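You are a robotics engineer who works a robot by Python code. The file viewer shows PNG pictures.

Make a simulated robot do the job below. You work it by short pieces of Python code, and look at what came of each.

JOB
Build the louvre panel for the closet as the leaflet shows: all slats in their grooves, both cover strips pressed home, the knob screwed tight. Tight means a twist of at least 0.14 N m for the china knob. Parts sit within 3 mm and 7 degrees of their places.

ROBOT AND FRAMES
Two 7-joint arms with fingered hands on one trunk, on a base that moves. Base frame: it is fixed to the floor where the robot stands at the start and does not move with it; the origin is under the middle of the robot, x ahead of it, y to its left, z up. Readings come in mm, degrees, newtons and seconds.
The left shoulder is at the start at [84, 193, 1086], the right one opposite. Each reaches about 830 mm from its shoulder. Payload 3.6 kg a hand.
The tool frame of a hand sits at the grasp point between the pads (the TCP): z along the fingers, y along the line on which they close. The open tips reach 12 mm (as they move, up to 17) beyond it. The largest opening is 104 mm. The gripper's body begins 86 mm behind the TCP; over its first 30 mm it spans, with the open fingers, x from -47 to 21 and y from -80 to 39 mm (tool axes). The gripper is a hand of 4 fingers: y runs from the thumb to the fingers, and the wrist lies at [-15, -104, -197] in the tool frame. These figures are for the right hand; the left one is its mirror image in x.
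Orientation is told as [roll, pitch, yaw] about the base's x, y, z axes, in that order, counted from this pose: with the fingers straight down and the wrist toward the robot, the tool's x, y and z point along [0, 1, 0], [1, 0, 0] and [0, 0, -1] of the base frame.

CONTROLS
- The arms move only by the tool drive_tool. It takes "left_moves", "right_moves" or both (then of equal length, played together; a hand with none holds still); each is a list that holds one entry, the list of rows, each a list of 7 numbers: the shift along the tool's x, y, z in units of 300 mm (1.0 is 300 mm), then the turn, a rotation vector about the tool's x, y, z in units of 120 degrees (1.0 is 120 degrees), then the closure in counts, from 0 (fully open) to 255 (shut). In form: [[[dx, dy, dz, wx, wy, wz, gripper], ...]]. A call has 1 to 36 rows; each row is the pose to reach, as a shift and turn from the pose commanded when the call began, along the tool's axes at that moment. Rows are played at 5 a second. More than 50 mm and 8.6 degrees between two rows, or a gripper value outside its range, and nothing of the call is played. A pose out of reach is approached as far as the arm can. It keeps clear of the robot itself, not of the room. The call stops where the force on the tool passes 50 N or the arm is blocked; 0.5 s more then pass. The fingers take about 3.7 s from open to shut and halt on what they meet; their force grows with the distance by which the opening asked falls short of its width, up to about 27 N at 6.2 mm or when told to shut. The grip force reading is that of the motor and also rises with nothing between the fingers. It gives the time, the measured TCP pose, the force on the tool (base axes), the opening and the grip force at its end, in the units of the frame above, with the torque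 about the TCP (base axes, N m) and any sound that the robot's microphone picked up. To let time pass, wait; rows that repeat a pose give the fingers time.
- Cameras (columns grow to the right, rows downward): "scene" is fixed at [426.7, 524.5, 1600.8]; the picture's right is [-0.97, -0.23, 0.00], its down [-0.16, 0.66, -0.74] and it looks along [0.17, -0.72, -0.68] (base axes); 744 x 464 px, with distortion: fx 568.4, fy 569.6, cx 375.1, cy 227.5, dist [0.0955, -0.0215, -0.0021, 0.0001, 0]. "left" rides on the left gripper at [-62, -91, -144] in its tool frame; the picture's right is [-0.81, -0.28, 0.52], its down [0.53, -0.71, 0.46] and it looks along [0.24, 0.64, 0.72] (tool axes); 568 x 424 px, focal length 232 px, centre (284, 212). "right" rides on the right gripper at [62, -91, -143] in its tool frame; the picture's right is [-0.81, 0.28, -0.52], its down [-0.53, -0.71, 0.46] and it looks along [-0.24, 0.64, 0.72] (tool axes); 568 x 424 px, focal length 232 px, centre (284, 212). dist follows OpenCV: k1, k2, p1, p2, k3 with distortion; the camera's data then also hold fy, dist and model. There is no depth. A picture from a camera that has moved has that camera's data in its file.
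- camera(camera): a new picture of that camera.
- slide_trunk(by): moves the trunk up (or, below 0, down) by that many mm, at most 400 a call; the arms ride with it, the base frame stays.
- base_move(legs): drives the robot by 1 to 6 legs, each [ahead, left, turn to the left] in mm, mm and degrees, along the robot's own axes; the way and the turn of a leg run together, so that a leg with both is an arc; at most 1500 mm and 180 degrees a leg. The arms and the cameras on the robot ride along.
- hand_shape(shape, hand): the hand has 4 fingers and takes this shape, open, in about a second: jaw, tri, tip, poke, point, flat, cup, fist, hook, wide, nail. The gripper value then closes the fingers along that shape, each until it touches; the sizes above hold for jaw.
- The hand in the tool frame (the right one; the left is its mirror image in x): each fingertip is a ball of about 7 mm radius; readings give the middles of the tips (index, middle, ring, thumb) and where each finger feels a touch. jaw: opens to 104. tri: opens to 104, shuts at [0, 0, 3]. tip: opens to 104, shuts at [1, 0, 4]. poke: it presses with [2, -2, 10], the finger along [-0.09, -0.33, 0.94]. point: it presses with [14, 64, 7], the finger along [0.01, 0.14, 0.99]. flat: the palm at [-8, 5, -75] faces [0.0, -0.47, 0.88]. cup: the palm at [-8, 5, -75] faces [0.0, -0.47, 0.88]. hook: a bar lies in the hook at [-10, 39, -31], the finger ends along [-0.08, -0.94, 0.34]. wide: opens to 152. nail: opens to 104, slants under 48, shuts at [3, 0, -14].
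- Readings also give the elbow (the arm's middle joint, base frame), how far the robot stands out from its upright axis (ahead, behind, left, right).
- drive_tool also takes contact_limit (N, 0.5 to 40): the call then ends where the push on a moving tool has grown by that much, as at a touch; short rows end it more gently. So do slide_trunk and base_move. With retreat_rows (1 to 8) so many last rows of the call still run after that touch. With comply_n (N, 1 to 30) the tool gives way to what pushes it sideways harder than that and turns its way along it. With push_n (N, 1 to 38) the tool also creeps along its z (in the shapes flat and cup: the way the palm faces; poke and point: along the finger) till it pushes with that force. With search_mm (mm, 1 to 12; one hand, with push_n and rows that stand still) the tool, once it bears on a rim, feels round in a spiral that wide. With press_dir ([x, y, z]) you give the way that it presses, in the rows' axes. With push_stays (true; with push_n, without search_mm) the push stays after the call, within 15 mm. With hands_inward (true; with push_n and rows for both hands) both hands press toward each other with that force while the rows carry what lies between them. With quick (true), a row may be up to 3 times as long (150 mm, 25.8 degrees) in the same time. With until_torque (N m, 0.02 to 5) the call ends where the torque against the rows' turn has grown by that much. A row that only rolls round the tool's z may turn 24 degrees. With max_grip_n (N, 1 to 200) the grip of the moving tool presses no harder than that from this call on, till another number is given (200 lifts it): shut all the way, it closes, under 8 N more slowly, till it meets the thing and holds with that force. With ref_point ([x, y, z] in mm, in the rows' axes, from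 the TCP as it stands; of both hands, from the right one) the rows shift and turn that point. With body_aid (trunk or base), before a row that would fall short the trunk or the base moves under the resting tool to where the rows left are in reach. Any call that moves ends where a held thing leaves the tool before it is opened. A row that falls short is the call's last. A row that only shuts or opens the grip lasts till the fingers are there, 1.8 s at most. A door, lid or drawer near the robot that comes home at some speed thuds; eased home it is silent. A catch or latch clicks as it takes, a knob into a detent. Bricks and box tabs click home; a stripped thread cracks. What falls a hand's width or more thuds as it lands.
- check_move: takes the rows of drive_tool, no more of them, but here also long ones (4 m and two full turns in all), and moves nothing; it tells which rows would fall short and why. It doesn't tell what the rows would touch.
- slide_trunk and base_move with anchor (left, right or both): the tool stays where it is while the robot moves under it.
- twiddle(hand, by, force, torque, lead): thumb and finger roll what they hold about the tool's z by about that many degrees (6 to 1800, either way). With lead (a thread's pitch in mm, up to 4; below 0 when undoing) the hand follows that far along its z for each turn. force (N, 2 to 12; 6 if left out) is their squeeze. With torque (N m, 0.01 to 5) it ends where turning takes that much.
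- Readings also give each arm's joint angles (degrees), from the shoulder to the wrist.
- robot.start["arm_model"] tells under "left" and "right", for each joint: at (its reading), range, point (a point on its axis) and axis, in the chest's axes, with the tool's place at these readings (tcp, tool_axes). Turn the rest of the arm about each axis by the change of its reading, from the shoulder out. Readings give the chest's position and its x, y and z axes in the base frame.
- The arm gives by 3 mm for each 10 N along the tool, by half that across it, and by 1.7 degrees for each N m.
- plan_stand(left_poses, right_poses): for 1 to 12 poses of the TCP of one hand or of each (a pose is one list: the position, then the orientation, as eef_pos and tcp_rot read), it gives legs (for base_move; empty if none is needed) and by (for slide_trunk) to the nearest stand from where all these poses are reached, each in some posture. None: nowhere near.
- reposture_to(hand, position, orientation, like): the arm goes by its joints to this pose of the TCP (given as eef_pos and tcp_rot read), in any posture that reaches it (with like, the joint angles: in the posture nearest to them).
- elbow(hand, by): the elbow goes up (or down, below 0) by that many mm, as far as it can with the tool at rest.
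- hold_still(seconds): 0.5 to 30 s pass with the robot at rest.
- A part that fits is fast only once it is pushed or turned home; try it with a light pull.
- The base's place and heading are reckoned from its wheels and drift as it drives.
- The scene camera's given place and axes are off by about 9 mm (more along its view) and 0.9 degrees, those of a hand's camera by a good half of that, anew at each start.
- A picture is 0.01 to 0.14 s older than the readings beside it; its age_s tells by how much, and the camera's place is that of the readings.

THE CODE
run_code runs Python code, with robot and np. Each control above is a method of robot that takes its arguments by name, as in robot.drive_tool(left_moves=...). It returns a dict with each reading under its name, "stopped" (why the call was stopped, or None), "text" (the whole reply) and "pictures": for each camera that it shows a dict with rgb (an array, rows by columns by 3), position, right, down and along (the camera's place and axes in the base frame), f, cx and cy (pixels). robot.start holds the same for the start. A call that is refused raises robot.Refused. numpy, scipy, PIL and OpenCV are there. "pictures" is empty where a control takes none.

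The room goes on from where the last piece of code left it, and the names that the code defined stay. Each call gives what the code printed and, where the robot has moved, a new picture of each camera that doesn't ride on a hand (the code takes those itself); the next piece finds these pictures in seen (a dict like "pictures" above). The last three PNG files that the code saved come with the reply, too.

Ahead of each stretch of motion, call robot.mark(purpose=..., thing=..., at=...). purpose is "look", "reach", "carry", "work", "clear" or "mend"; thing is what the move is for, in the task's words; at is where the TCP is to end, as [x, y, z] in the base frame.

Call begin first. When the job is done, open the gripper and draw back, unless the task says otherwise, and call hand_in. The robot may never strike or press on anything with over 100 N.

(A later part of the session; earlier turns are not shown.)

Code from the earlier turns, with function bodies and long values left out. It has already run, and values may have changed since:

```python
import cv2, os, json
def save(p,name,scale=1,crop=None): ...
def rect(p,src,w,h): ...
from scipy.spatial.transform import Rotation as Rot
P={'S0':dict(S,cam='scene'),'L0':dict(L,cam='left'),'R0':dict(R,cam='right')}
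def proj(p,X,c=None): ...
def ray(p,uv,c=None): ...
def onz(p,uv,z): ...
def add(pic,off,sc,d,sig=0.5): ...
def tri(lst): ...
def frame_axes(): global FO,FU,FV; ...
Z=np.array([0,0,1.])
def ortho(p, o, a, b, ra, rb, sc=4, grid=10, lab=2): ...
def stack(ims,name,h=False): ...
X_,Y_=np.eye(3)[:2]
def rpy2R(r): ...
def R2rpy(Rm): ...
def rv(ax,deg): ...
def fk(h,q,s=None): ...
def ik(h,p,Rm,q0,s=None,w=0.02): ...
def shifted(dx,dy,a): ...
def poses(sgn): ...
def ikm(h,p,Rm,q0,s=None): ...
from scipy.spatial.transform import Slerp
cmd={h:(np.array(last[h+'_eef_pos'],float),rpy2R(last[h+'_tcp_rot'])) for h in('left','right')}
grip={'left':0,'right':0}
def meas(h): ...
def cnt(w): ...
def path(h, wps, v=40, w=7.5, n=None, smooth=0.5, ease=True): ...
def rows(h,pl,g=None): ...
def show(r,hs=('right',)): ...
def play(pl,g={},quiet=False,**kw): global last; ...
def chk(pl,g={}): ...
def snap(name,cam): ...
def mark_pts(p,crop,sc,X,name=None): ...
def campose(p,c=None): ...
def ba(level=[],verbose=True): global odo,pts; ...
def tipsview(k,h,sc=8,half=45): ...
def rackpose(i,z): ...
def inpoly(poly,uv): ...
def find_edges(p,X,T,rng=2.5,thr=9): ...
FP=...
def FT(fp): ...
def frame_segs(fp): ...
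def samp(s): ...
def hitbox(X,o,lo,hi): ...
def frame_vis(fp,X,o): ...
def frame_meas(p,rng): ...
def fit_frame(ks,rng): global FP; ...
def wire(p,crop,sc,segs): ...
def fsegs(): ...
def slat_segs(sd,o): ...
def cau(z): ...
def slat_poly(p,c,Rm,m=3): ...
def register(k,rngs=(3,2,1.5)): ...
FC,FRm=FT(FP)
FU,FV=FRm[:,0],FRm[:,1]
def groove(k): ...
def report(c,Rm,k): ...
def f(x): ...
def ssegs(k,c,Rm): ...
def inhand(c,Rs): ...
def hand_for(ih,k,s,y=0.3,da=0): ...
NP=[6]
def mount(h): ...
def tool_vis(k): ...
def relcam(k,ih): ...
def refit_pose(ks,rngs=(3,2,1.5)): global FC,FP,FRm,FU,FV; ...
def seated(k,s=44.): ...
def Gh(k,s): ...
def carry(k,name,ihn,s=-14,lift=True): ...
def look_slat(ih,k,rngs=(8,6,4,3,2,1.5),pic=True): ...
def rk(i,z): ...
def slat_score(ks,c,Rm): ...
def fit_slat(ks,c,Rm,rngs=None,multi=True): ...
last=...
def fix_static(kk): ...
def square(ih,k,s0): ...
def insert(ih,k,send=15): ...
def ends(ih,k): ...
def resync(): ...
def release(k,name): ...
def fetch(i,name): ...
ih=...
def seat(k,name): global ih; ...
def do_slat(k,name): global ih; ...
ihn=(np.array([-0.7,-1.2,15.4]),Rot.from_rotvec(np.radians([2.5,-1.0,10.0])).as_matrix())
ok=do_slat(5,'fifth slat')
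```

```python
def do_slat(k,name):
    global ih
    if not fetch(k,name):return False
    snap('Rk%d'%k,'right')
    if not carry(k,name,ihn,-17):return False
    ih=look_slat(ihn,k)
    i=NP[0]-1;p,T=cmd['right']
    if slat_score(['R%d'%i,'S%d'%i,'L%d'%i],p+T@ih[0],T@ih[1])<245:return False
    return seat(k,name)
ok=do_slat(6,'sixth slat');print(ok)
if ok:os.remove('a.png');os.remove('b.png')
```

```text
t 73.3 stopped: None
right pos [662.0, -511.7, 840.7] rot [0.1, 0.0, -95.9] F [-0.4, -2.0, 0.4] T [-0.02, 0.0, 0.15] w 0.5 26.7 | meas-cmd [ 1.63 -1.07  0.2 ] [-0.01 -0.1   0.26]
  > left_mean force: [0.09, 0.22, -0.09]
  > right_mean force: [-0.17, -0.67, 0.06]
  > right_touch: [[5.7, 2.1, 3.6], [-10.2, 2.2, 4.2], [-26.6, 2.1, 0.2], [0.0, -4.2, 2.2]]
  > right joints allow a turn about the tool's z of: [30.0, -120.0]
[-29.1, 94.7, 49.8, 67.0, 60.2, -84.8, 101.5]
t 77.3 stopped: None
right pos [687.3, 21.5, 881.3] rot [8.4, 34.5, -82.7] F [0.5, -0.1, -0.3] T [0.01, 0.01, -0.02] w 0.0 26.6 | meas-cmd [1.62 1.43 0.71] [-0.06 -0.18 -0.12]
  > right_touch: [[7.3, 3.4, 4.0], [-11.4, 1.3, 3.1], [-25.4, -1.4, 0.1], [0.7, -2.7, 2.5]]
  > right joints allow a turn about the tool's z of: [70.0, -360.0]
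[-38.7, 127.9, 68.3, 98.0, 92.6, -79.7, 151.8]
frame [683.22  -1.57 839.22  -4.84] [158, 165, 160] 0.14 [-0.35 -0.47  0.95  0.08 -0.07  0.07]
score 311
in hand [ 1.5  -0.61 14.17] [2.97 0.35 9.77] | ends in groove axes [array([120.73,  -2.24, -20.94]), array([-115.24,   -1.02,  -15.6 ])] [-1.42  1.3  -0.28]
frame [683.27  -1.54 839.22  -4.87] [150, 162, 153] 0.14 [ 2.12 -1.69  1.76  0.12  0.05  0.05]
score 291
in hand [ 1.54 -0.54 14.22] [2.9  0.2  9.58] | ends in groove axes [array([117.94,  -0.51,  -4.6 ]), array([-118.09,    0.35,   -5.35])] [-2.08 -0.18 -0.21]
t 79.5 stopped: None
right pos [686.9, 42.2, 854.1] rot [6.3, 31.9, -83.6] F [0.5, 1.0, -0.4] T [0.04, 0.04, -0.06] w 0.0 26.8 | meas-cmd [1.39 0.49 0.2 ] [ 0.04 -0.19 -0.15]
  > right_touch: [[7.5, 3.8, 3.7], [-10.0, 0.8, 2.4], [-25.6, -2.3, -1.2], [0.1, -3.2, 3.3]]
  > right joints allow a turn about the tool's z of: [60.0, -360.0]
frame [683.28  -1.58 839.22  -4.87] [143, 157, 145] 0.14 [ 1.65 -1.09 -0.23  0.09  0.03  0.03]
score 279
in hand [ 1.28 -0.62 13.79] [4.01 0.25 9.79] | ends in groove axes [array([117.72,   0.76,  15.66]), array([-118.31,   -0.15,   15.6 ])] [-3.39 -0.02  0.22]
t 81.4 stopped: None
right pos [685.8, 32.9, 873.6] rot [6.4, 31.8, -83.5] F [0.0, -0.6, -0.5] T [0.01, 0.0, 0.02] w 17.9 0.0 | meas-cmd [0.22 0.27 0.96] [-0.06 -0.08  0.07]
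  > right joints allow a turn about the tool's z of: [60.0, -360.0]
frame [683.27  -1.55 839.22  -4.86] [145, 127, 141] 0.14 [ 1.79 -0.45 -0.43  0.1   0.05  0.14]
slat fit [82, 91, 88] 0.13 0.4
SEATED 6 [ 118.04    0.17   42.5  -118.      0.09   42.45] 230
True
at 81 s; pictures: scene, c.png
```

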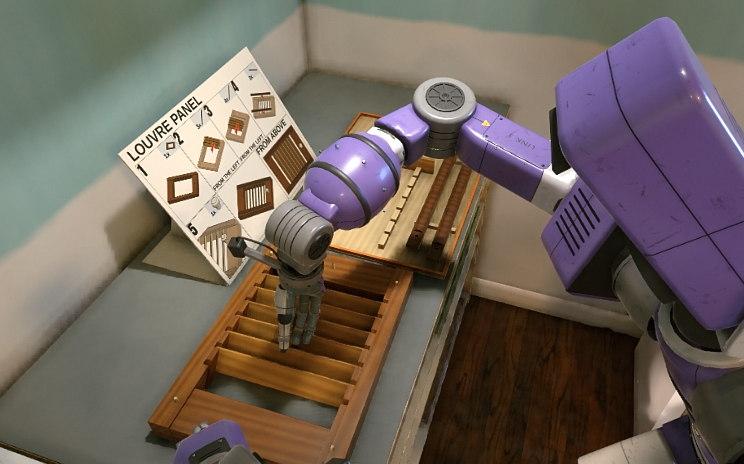

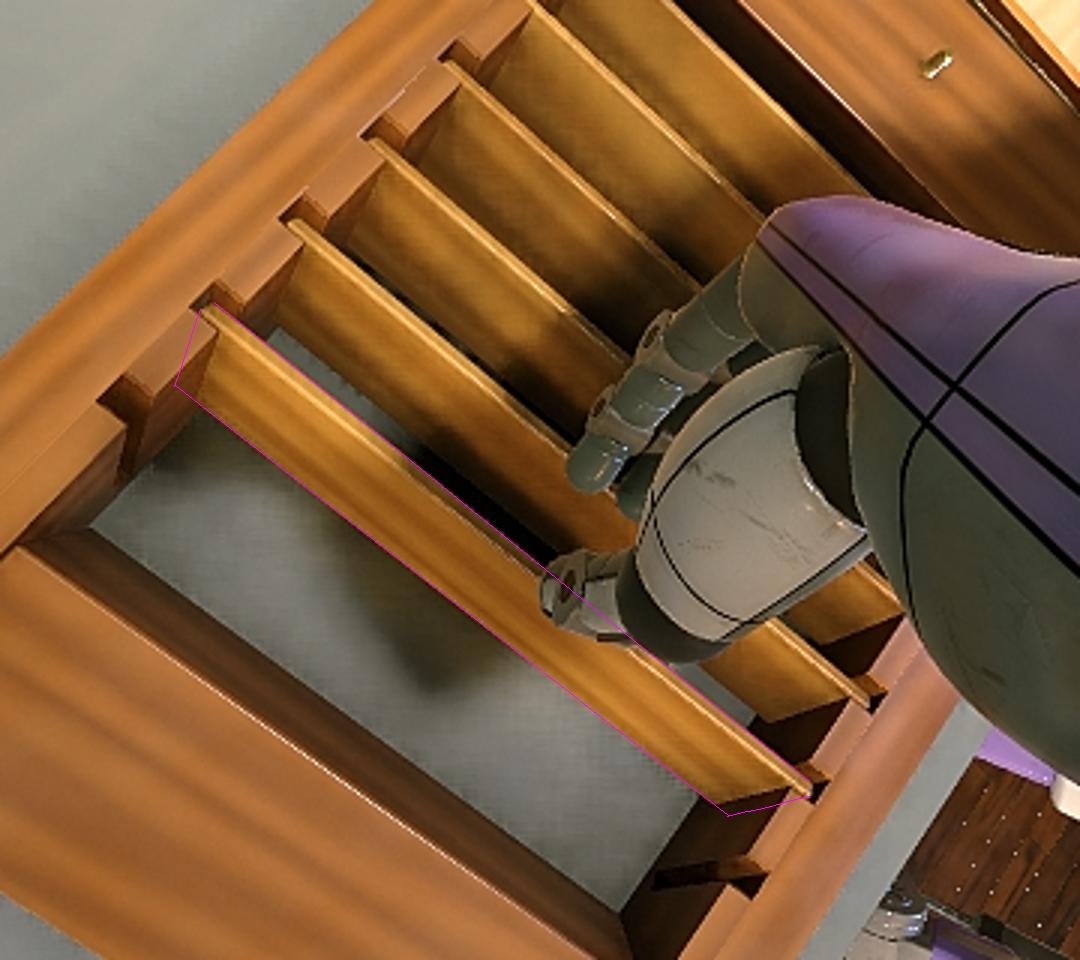

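```python
ihn=(np.array([1.0,-1.0,15.0]),Rot.from_rotvec(np.radians([3,-0.8,10.2])).as_matrix())
ok=do_slat(7,'seventh slat');print(ok)
if ok:
    save(P['Rk7'],'a.png',2.5)
    stack([ortho(P[k],np.array([0,0,pts['h1L'][2]]),-Y_,X_,(220,680),(435,570),3.3,10,2) for k in('S1','R1','R2')],'b.png')
```

```text
t 87.1 stopped: None
right pos [657.7, -550.8, 841.5] rot [0.0, -0.1, -95.8] F [1.0, -1.0, 0.0] T [-0.01, -0.04, 0.17] w 0.0 27.1 | meas-cmd [ 1.84 -0.65  1.  ] [-0.1   0.01  0.36]
  > left_mean force: [0.43, -0.24, 0.16]
  > right_mean force: [0.02, -0.75, 0.14]
  > right_touch: [[5.2, 3.1, 3.4], [-10.7, 2.5, 4.2], [-28.3, 2.4, 1.0], [0.3, -4.1, 1.8]]
  > right joints allow a turn about the tool's z of: [20.0, -100.0]
[-27.8, 96.1, 45.3, 57.5, 63.5, -78.8, 94.9]
t 91.6 stopped: None
right pos [687.0, 54.1, 880.0] rot [8.0, 34.0, -82.6] F [0.2, 0.7, 0.5] T [-0.02, 0.03, 0.0] w 0.0 26.9 | meas-cmd [ 0.08 -0.09 -0.27] [-0.08  0.03 -0.02]
  > right_touch: [[6.2, 3.5, 3.6], [-9.5, 1.1, 2.6], [-26.7, -0.9, -0.8], [-0.3, -2.8, 3.1]]
  > right joints allow a turn about the tool's z of: [60.0, -360.0]
[-38.4, 134.1, 66.8, 95.0, 94.5, -78.6, 154.1]
frame [683.27  -1.45 839.22  -4.85] [147, 154, 147] 0.14 [ 1.92 -0.11  0.91  0.01  0.11  0.07]
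score 282
in hand [-1.16 -1.12 14.22] [ 4.86 -2.08  9.67] | ends in groove axes [array([115.34,  -2.77, -14.82]), array([-120.61,   -0.85,  -20.81])] [-0.27 -1.45 -0.47]
frame [683.21  -1.49 839.22  -4.87] [141, 147, 137] 0.14 [ 0.57 -1.4   0.11  0.09  0.05  0.03]
score 285
in hand [-0.94 -0.99 14.24] [ 4.83 -2.47  9.1 ] | ends in groove axes [array([118.15,  -1.26,  -4.08]), array([-117.87,    1.02,   -5.88])] [-2.07 -0.43 -0.56]
t 93.8 stopped: None
right pos [689.7, 76.9, 854.3] rot [8.0, 29.9, -84.5] F [0.8, -2.0, -0.1] T [0.02, 0.02, -0.07] w 0.0 27.7 | meas-cmd [-0.45  1.3   0.13] [0.07 0.07 0.04]
  > right_touch: [[5.6, 3.5, 4.8], [-9.9, 1.0, 2.9], [-26.6, -1.0, -0.2], [-0.9, -3.7, 2.9]]
  > right joints allow a turn about the tool's z of: [40.0, -360.0]
frame [683.23  -1.53 839.22  -4.83] [132, 146, 137] 0.16 [ 2.16 -1.88  1.44  0.04  0.12  0.03]
score 263
in hand [-1.57 -1.32 14.26] [ 6.04 -2.11  9.17] | ends in groove axes [array([117.47,   0.23,  15.54]), array([-118.56,    0.05,   16.74])] [-3.27  0.29  0.05]
t 95.7 stopped: None
right pos [689.6, 66.3, 873.0] rot [8.2, 29.8, -84.3] F [0.5, 0.2, 0.4] T [-0.01, 0.0, -0.02] w 18.9 0.1 | meas-cmd [ 0.74 -0.69 -0.09] [-0.02 -0.15  0.05]
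  > right joints allow a turn about the tool's z of: [40.0, -360.0]
frame [683.27  -1.5  839.22  -4.87] [132, 117, 126] 0.15 [ 1.05 -0.05  0.25 -0.01  0.02  0.02]
slat fit [80, 93, 87] 0.21 0.46
SEATED 7 [ 118.05   -0.5    41.3  -117.98   -0.44   41.6 ] 205
True
at 96 s; pictures: scene, c.png, a.png, b.png
```

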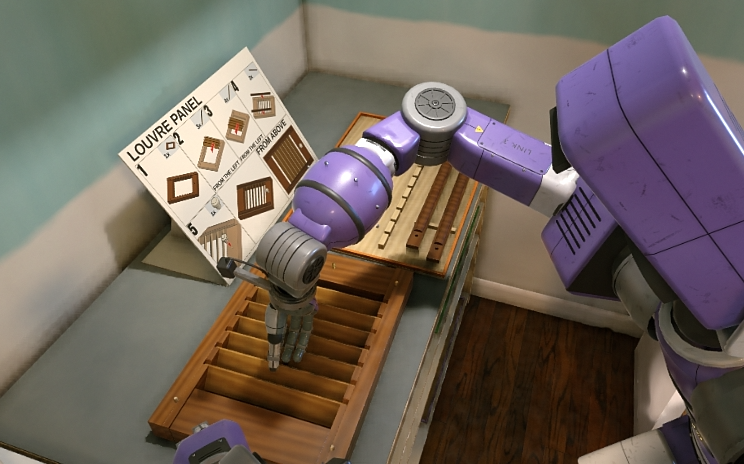

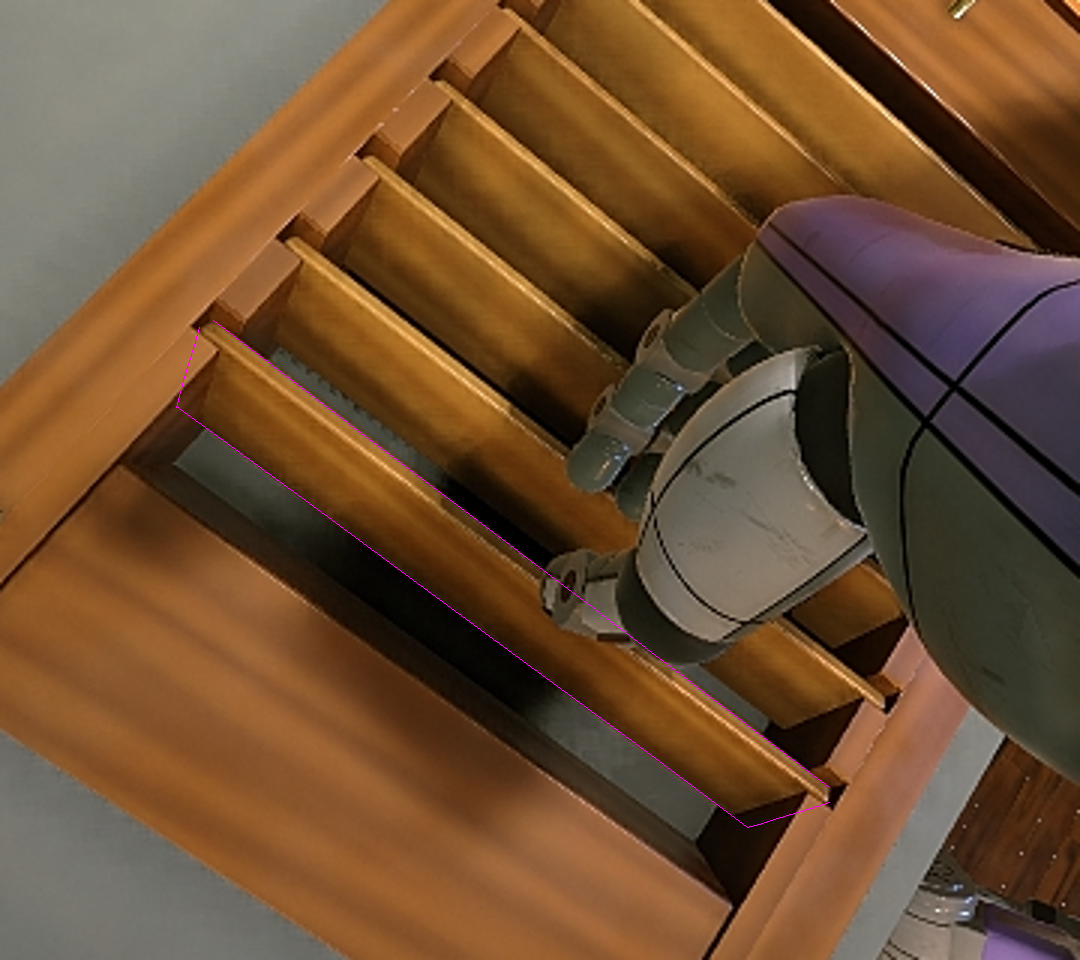

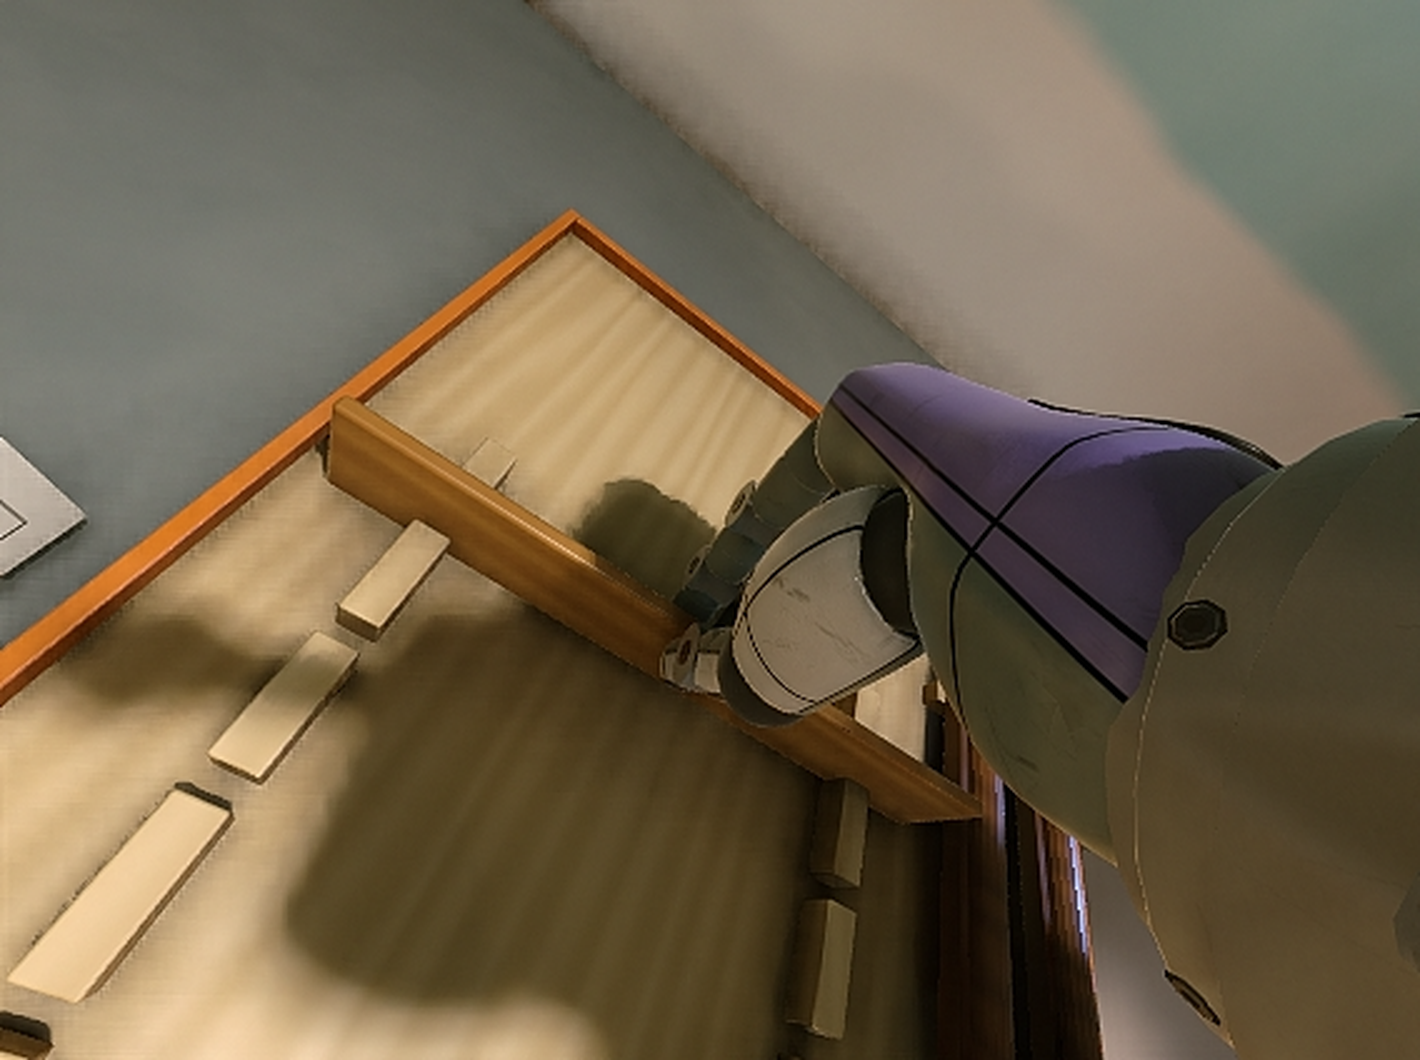

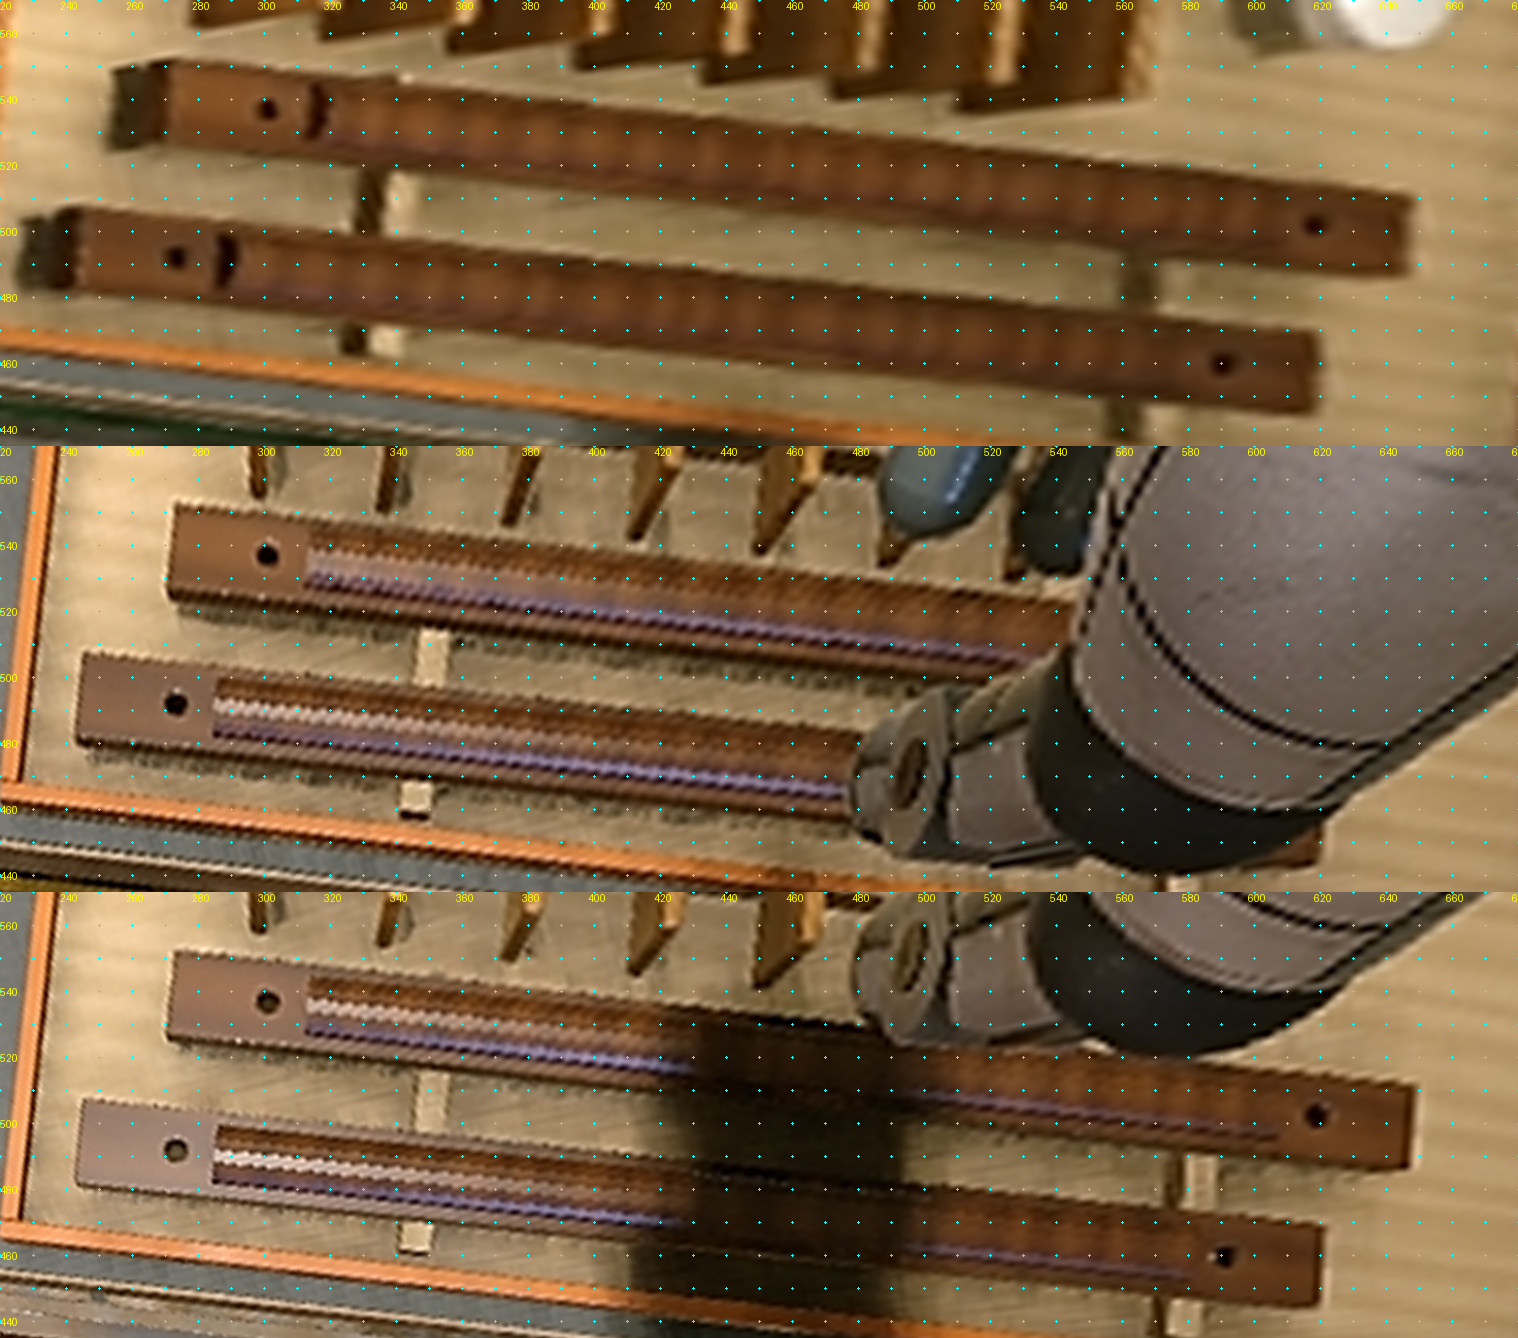

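```python
def strippose(i):
    a,b=pts['h%dL'%i],pts['h%dR'%i];d=a-b;return (a+b)/2,rpy2R([0,0,np.degrees(np.arctan2(-d[0],d[1]))])
c1,T1=strippose(1);print(c1,R2rpy(T1),strippose(2)[0])
p=c1+T1@[2,1,0];p[2]=846
p0,T0=cmd['right'];mid=p0+(p-p0)*.25;mid[2]=895
pl=path('right',[(mid,Slerp([0,1],Rot.from_matrix([T0,T1]))(0.27).as_matrix(),42),(p+[4,20,32],T1,42),(p,T1,20)],smooth=.5)
t=robot.check_move(right_moves=rows('right',pl+[(p-[0,0,24],T1),(p+[0,0,50],T1),(np.array([807,-12,880]),T1),(np.array([807,-12,846]),T1)]))['text'];print(t)
if t.startswith('every'):
    robot.mark(purpose='reach',thing='first cover strip',at=(p-[0,0,23.5]).tolist())
    play({'right':pl},{'right':cnt(31)});print(last['right_joint angles'],last['right_fingertips'])
    snap('Rs1','right');snap('Ss1','scene');snap('Ls1','left');fix_static('Ss1');fix_static('Ls1')
    def strip_wire(c,T):
        X=np.array([[189,12,0],[189,-12,0],[-189,-12,0],[-189,12,0]])@T.T+c;s=[(X[i],X[(i+1)%4],(255,0,255)) for i in range(4)]
        for e in(1,-1):
            H=np.array([[e*159.5+3.3*np.cos(a),3.3*np.sin(a),0] for a in np.linspace(0,2*np.pi,13)])@T.T+c;s+=[(H[i],H[i+1],(255,0,255)) for i in range(12)]
        return s
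    wire(P['Rs1'],(0,0,568,424),2.5,strip_wire(*strippose(1))+strip_wire(*strippose(2))).save('a.png');save(P['Ss1'],'b.png',4,(135,225,435,464))
```

```text
[ 519.8  -460.03  824.25] [ 0.    0.   -6.27] [ 476.12 -432.15  824.27]
every row is in reach
right fingertips at the last pose, as now bent (base frame): [[825.0, -7.0, 842.0], [823.0, -24.0, 842.0], [821.0, -41.0, 846.0], [791.0, -10.0, 843.0]]
t 99.2 stopped: None
right pos [522.9, -459.6, 845.6] rot [0.1, -0.1, -6.3] F [0.6, -0.2, -0.2] T [-0.01, -0.02, -0.01] w 30.4 0.0 | meas-cmd [ 1.89 -1.45 -0.4 ] [ 0.09 -0.11 -0.03]
  > right joints allow a turn about the tool's z of: [140.0, -130.0]
[-23.6, 45.1, 77.2, 105.0, 73.0, -69.4, -4.0] [[6.1, 23.2, 4.0], [-10.9, 23.2, 4.2], [-28.4, 23.2, -0.1], [0.2, -23.1, 2.9]]
at 99 s; pictures: scene, a.png, b.png
```

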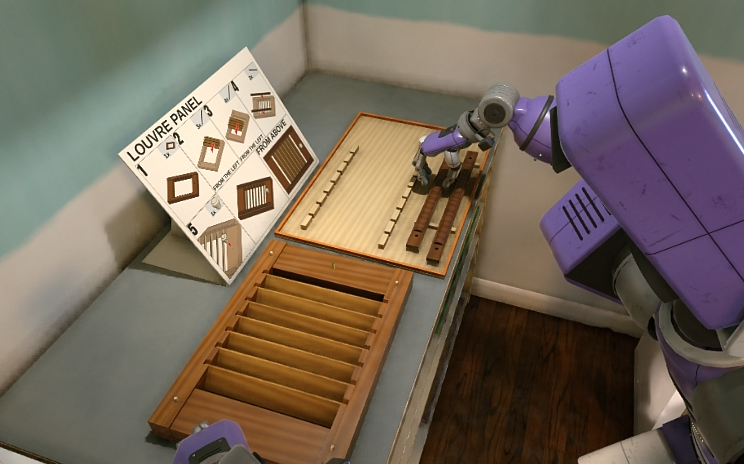

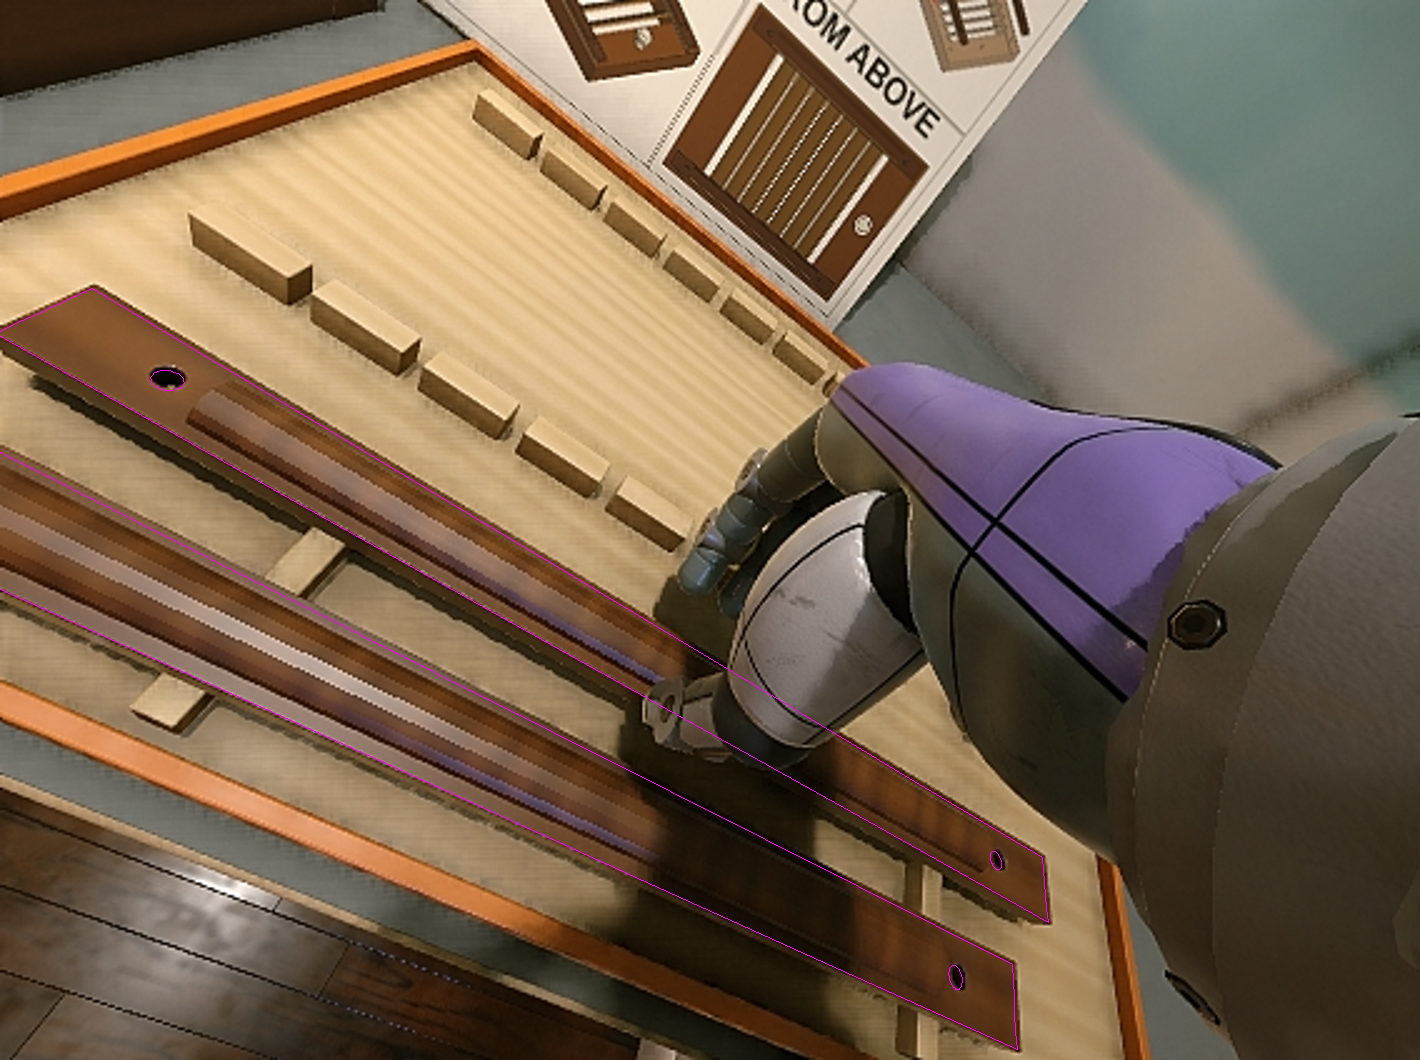

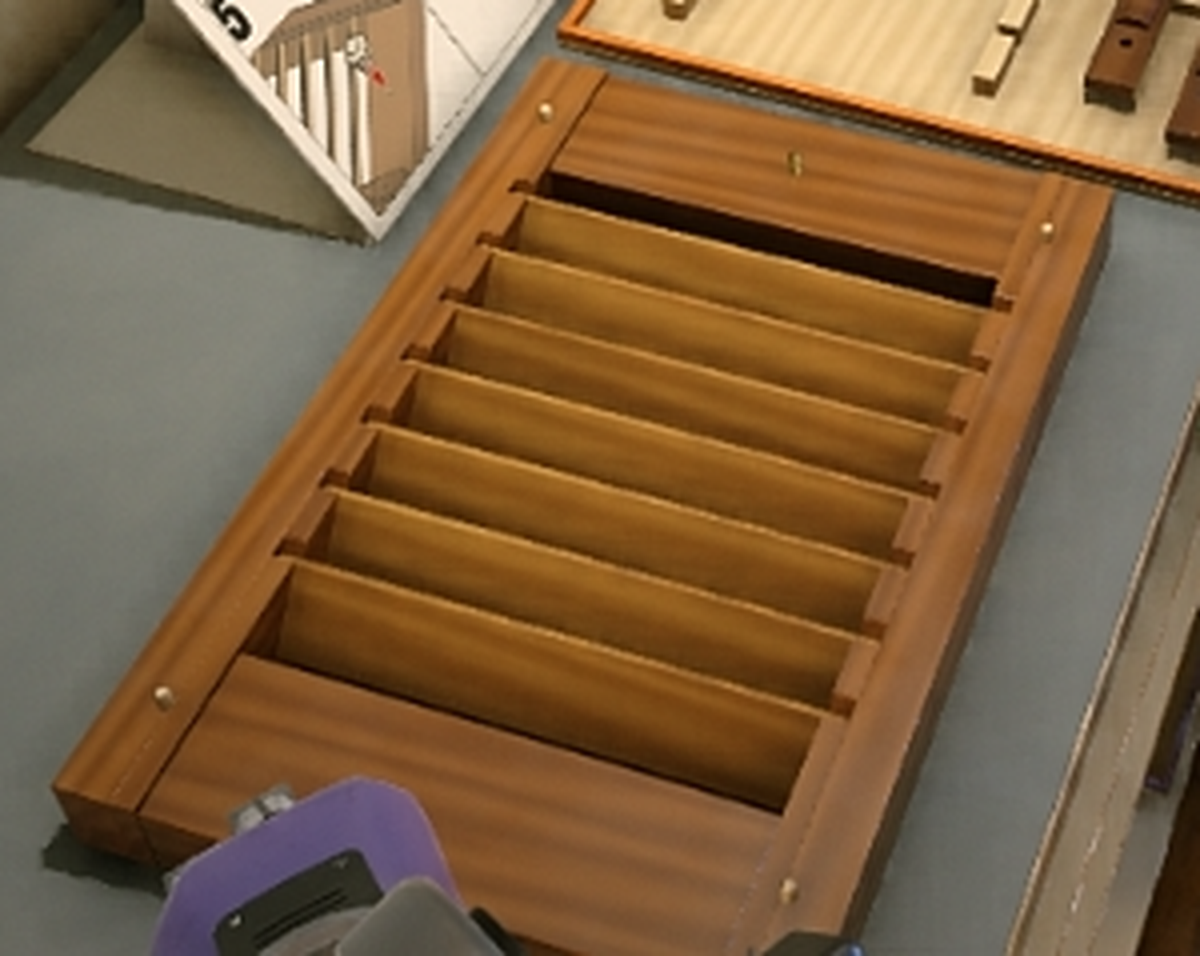

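```python
c2,T2=strippose(2)
ims=[ortho(P['R3'],c2+T2@[0,12.2,0],T2[:,0],Z,(140,200),(-22,8),12,2,2),ortho(P['Rs1'],c1+T1@[0,-12.2,0],T1[:,0],Z,(100,160),(-22,8),12,2,2)]
stack(ims,'a.png',True)
DU,DV=123.05,159.45
ims=[]
for k,(a,b) in[('Ra',(1,-1)),('Ra',(-1,-1)),('Rr3',(1,-1)),('Ls1',(-1,1)),('Ls1',(1,1))]:
    d=FC+a*DU*FU+b*DV*FV;o,_=campose(P[k]);h=np.cross(Z,o-d);h/=np.linalg.norm(h);ims.append(ortho(P[k],d,h,Z,(-8,8),(-10,20),16,2,2))
for k in('Rr6',):
    d=FC-165.3*FV;o,_=campose(P[k]);h=np.cross(Z,o-d);h/=np.linalg.norm(h);ims.append(ortho(P[k],d,h,Z,(-8,8),(-10,20),16,2,2))
stack(ims,'b.png',True)
```

```text
at 99 s; pictures: a.png, b.png
```

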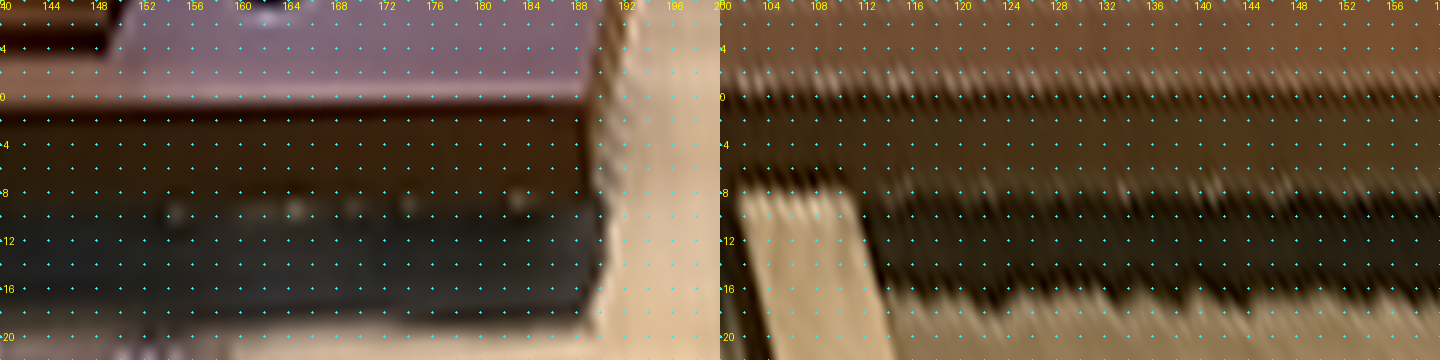

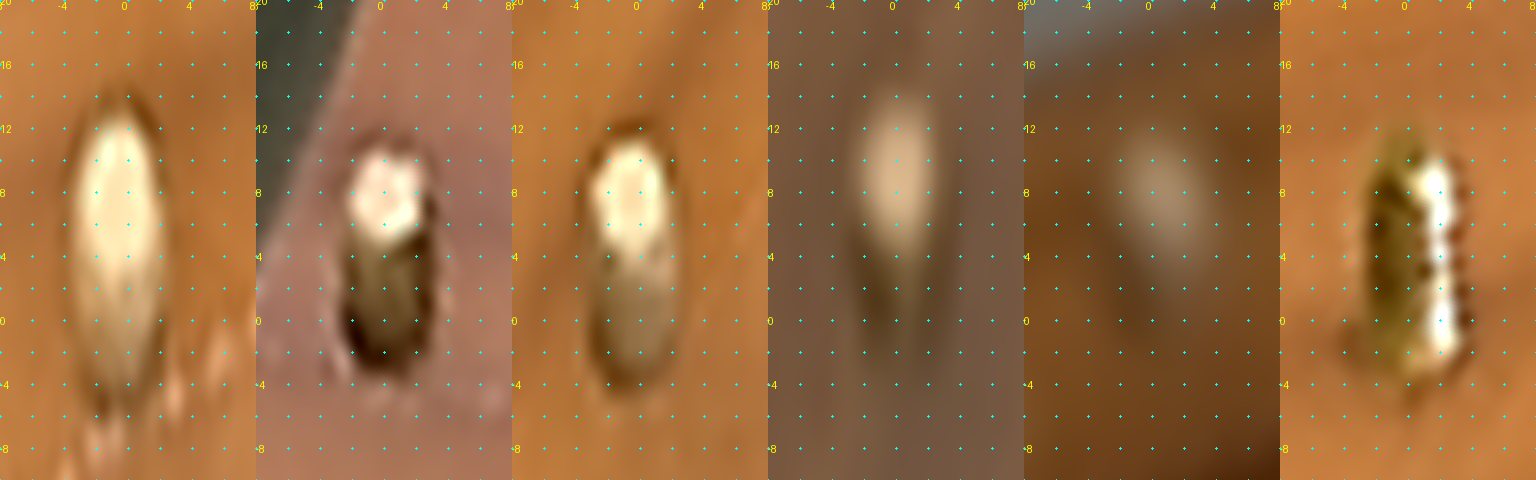

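```python
def sync(k,h='right'):
    P[k].setdefault('dc',np.zeros(6));pv,Tv=tool_vis(k);pm,Tm=meas(h)
    cmd[h]=((pv+pm)/2,Rot.from_matrix([Tv,Tm]).mean().as_matrix())
sync('Rs1');print(cmd['right'][0])
p=c1+T1@[2,0.6,0];p[2]=823.2
pl=path('right',[(p,T1,10)],ease=False)
play({'right':pl+[pl[-1]]*2},{'right':[grip['right']]*len(pl)+[255,255]},max_grip_n=14);print(last['right_fingertips'])
snap('Rs2','right');wire(P['Rs2'],(0,0,568,424),2.5,strip_wire(*strippose(1))+strip_wire(*strippose(2))).save('a.png')
```

```text
[ 523.29 -459.64  846.17]
t 101.5 stopped: None
right pos [520.7, -456.4, 823.3] rot [0.0, -0.1, -6.3] F [0.3, 0.1, 0.6] T [0.02, -0.02, 0.02] w 21.3 13.6 | meas-cmd [0.08 1.7  0.1 ] [-0.01 -0.1  -0.03]
  > left_mean force: [-0.18, 0.3, -0.22]
  > right_mean force: [0.1, 0.16, 0.03]
  > right_touch: [[6.5, 12.4, 4.3], [-11.2, 12.0, 3.5], [-26.9, 10.9, -0.2], [0.2, -13.1, 3.0]]
  > right joints allow a turn about the tool's z of: [170.0, -160.0]
[[4.6, 18.5, 4.5], [-10.5, 17.3, 3.8], [-28.0, 16.0, 0.5], [1.2, -18.0, 2.6]]
at 102 s; pictures: scene, a.png
```

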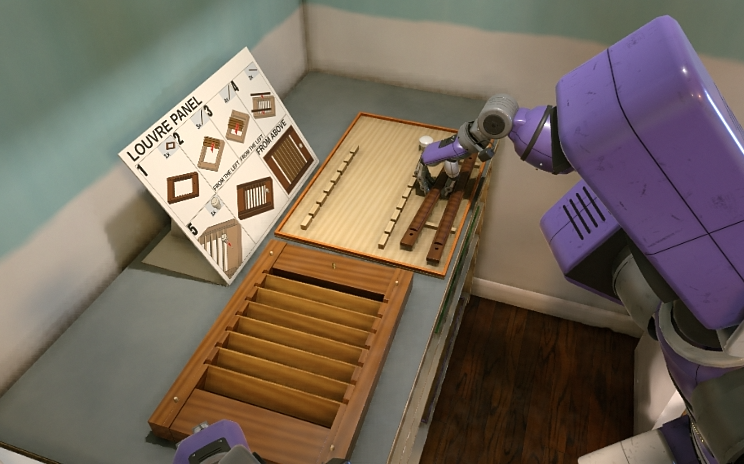

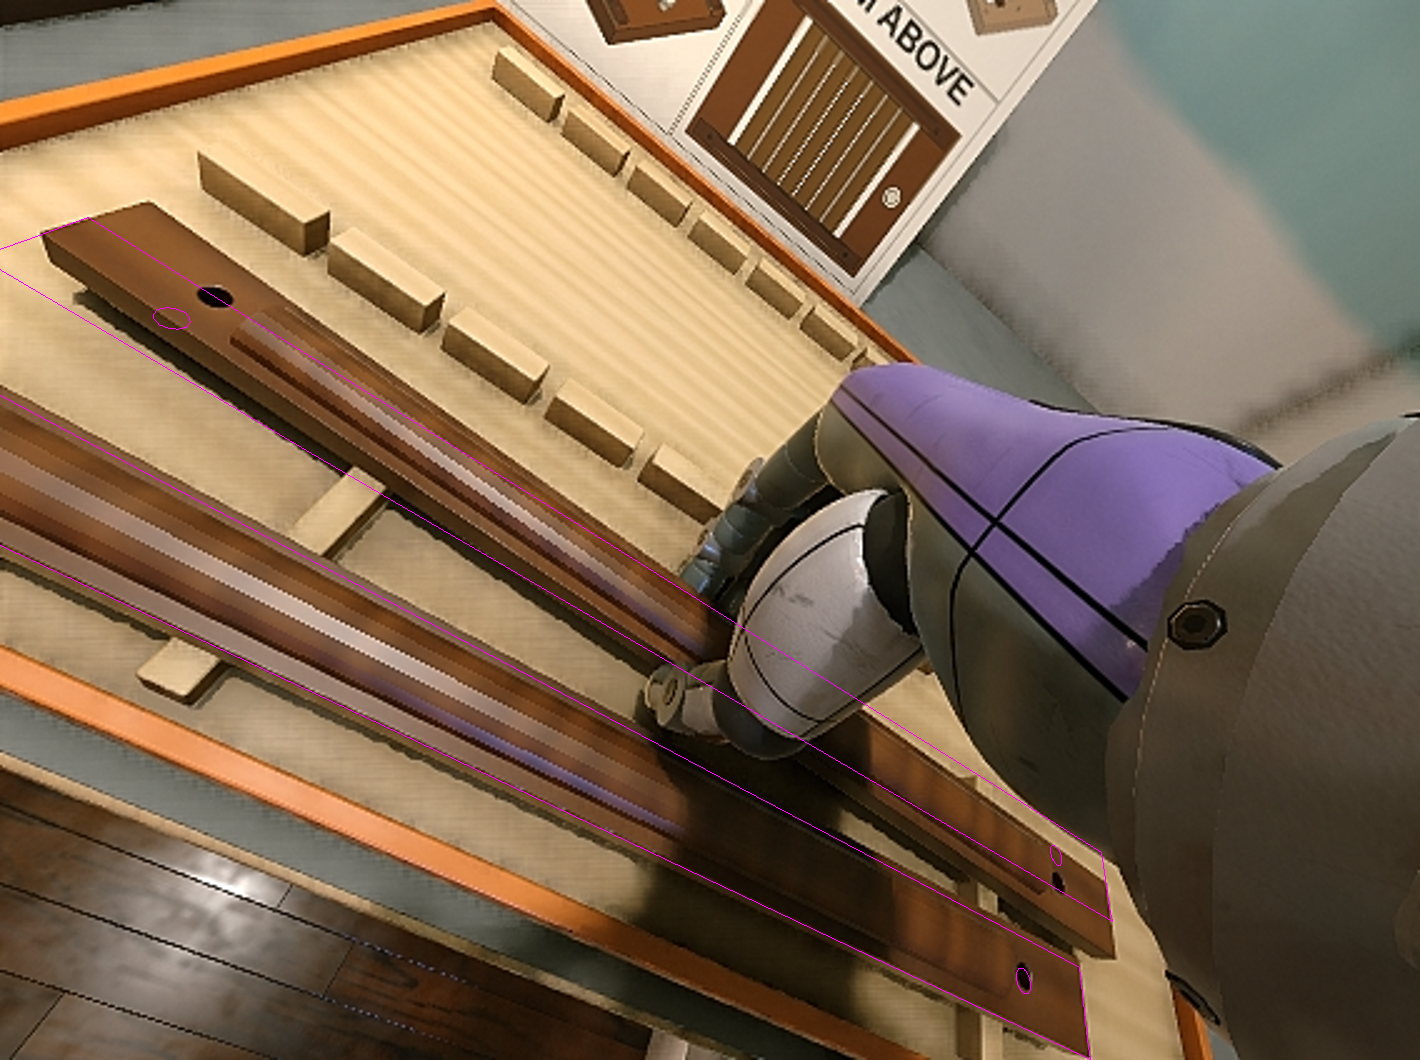

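```python
TH=8.2
def ih_from_holes(k,uvL,uvR,z):
    a,b=onz(P[k],uvL,z),onz(P[k],uvR,z);d=a-b;print(np.linalg.norm(d))
    return inhand((a+b)/2,rpy2R([0,0,np.degrees(np.arctan2(-d[0],d[1]))]))
ihs=ih_from_holes('Rs2',(214/2.5,296/2.5),(1058/2.5,882/2.5),824.3);print(ihs[0],np.degrees(Rot.from_matrix(ihs[1]).as_rotvec()))
def strip_home(side):return FC+side*DU*FU+TH*Z,rpy2R([0,0,FP[3]])
def hand_strip(ih,side,h,tilt=0,dxy=(0,0),dyaw=0):
    c,G=strip_home(side);Rs=G@rv(Z,dyaw)@rv([0,1,0],tilt);c=c+h*Z+G@[dxy[0],dxy[1],0];T=Rs@ih[1].T;return c-T@ih[0],T
def carry_strip(side,name):
    p0,T0=cmd['right'];tg=hand_strip(ihs,side,24)
    pl=path('right',[(p0+[0,0,20],T0,12),(p0+[0,0,66],T0,28),(tg[0]+[0,0,20],tg[1],40),(*tg,15)],smooth=.45)
    t=robot.check_move(right_moves=rows('right',pl+[hand_strip(ihs,side,0)]))['text']
    if not t.startswith('every'):print(t);return False
    robot.mark(purpose='carry',thing=name,at=hand_strip(ihs,side,4)[0].tolist())
    play({'right':pl});print(last['right_joint angles']);return True
def snap3():
    i=NP[0];NP[0]+=1;ks=['R%d'%i,'S%d'%i,'L%d'%i]
    for kk,cam in zip(ks,('right','scene','left')):snap(kk,cam);fix_static(kk)
    return ks
if carry_strip(1,'first cover strip'):
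    ks=snap3();p,T=cmd['right'];sw=strip_wire(p+T@ihs[0],T@ihs[1])
    wire(P[ks[0]],(0,0,568,424),2.5,sw).save('a.png');stack([wire(P[ks[1]],(125,215,315,440),4.5,sw),wire(P[ks[2]],(255,20,385,215),5.2,sw)],'b.png',True)
```

```text
319.0453882689285
[-1.76  0.78 -1.1 ] [ 0.  -0.   3.8]
t 105.8 stopped: None
right pos [803.7, -8.3, 868.0] rot [-0.1, 0.1, -1.0] F [0.5, -0.2, -0.4] T [-0.02, 0.02, -0.03] w 20.5 13.9 | meas-cmd [-1.44  1.87 -2.32] [-0.1   0.1   0.07]
  > right_touch: [[5.5, 12.7, 4.0], [-10.4, 12.3, 3.8], [-27.5, 12.1, -0.2], [-2.2, -12.5, 3.2]]
  > right joints allow a turn about the tool's z of: [40.0, -90.0]
[-40.5, 133.3, 60.9, 83.2, 67.9, -55.9, 68.4]
at 106 s; pictures: scene, a.png, b.png
```

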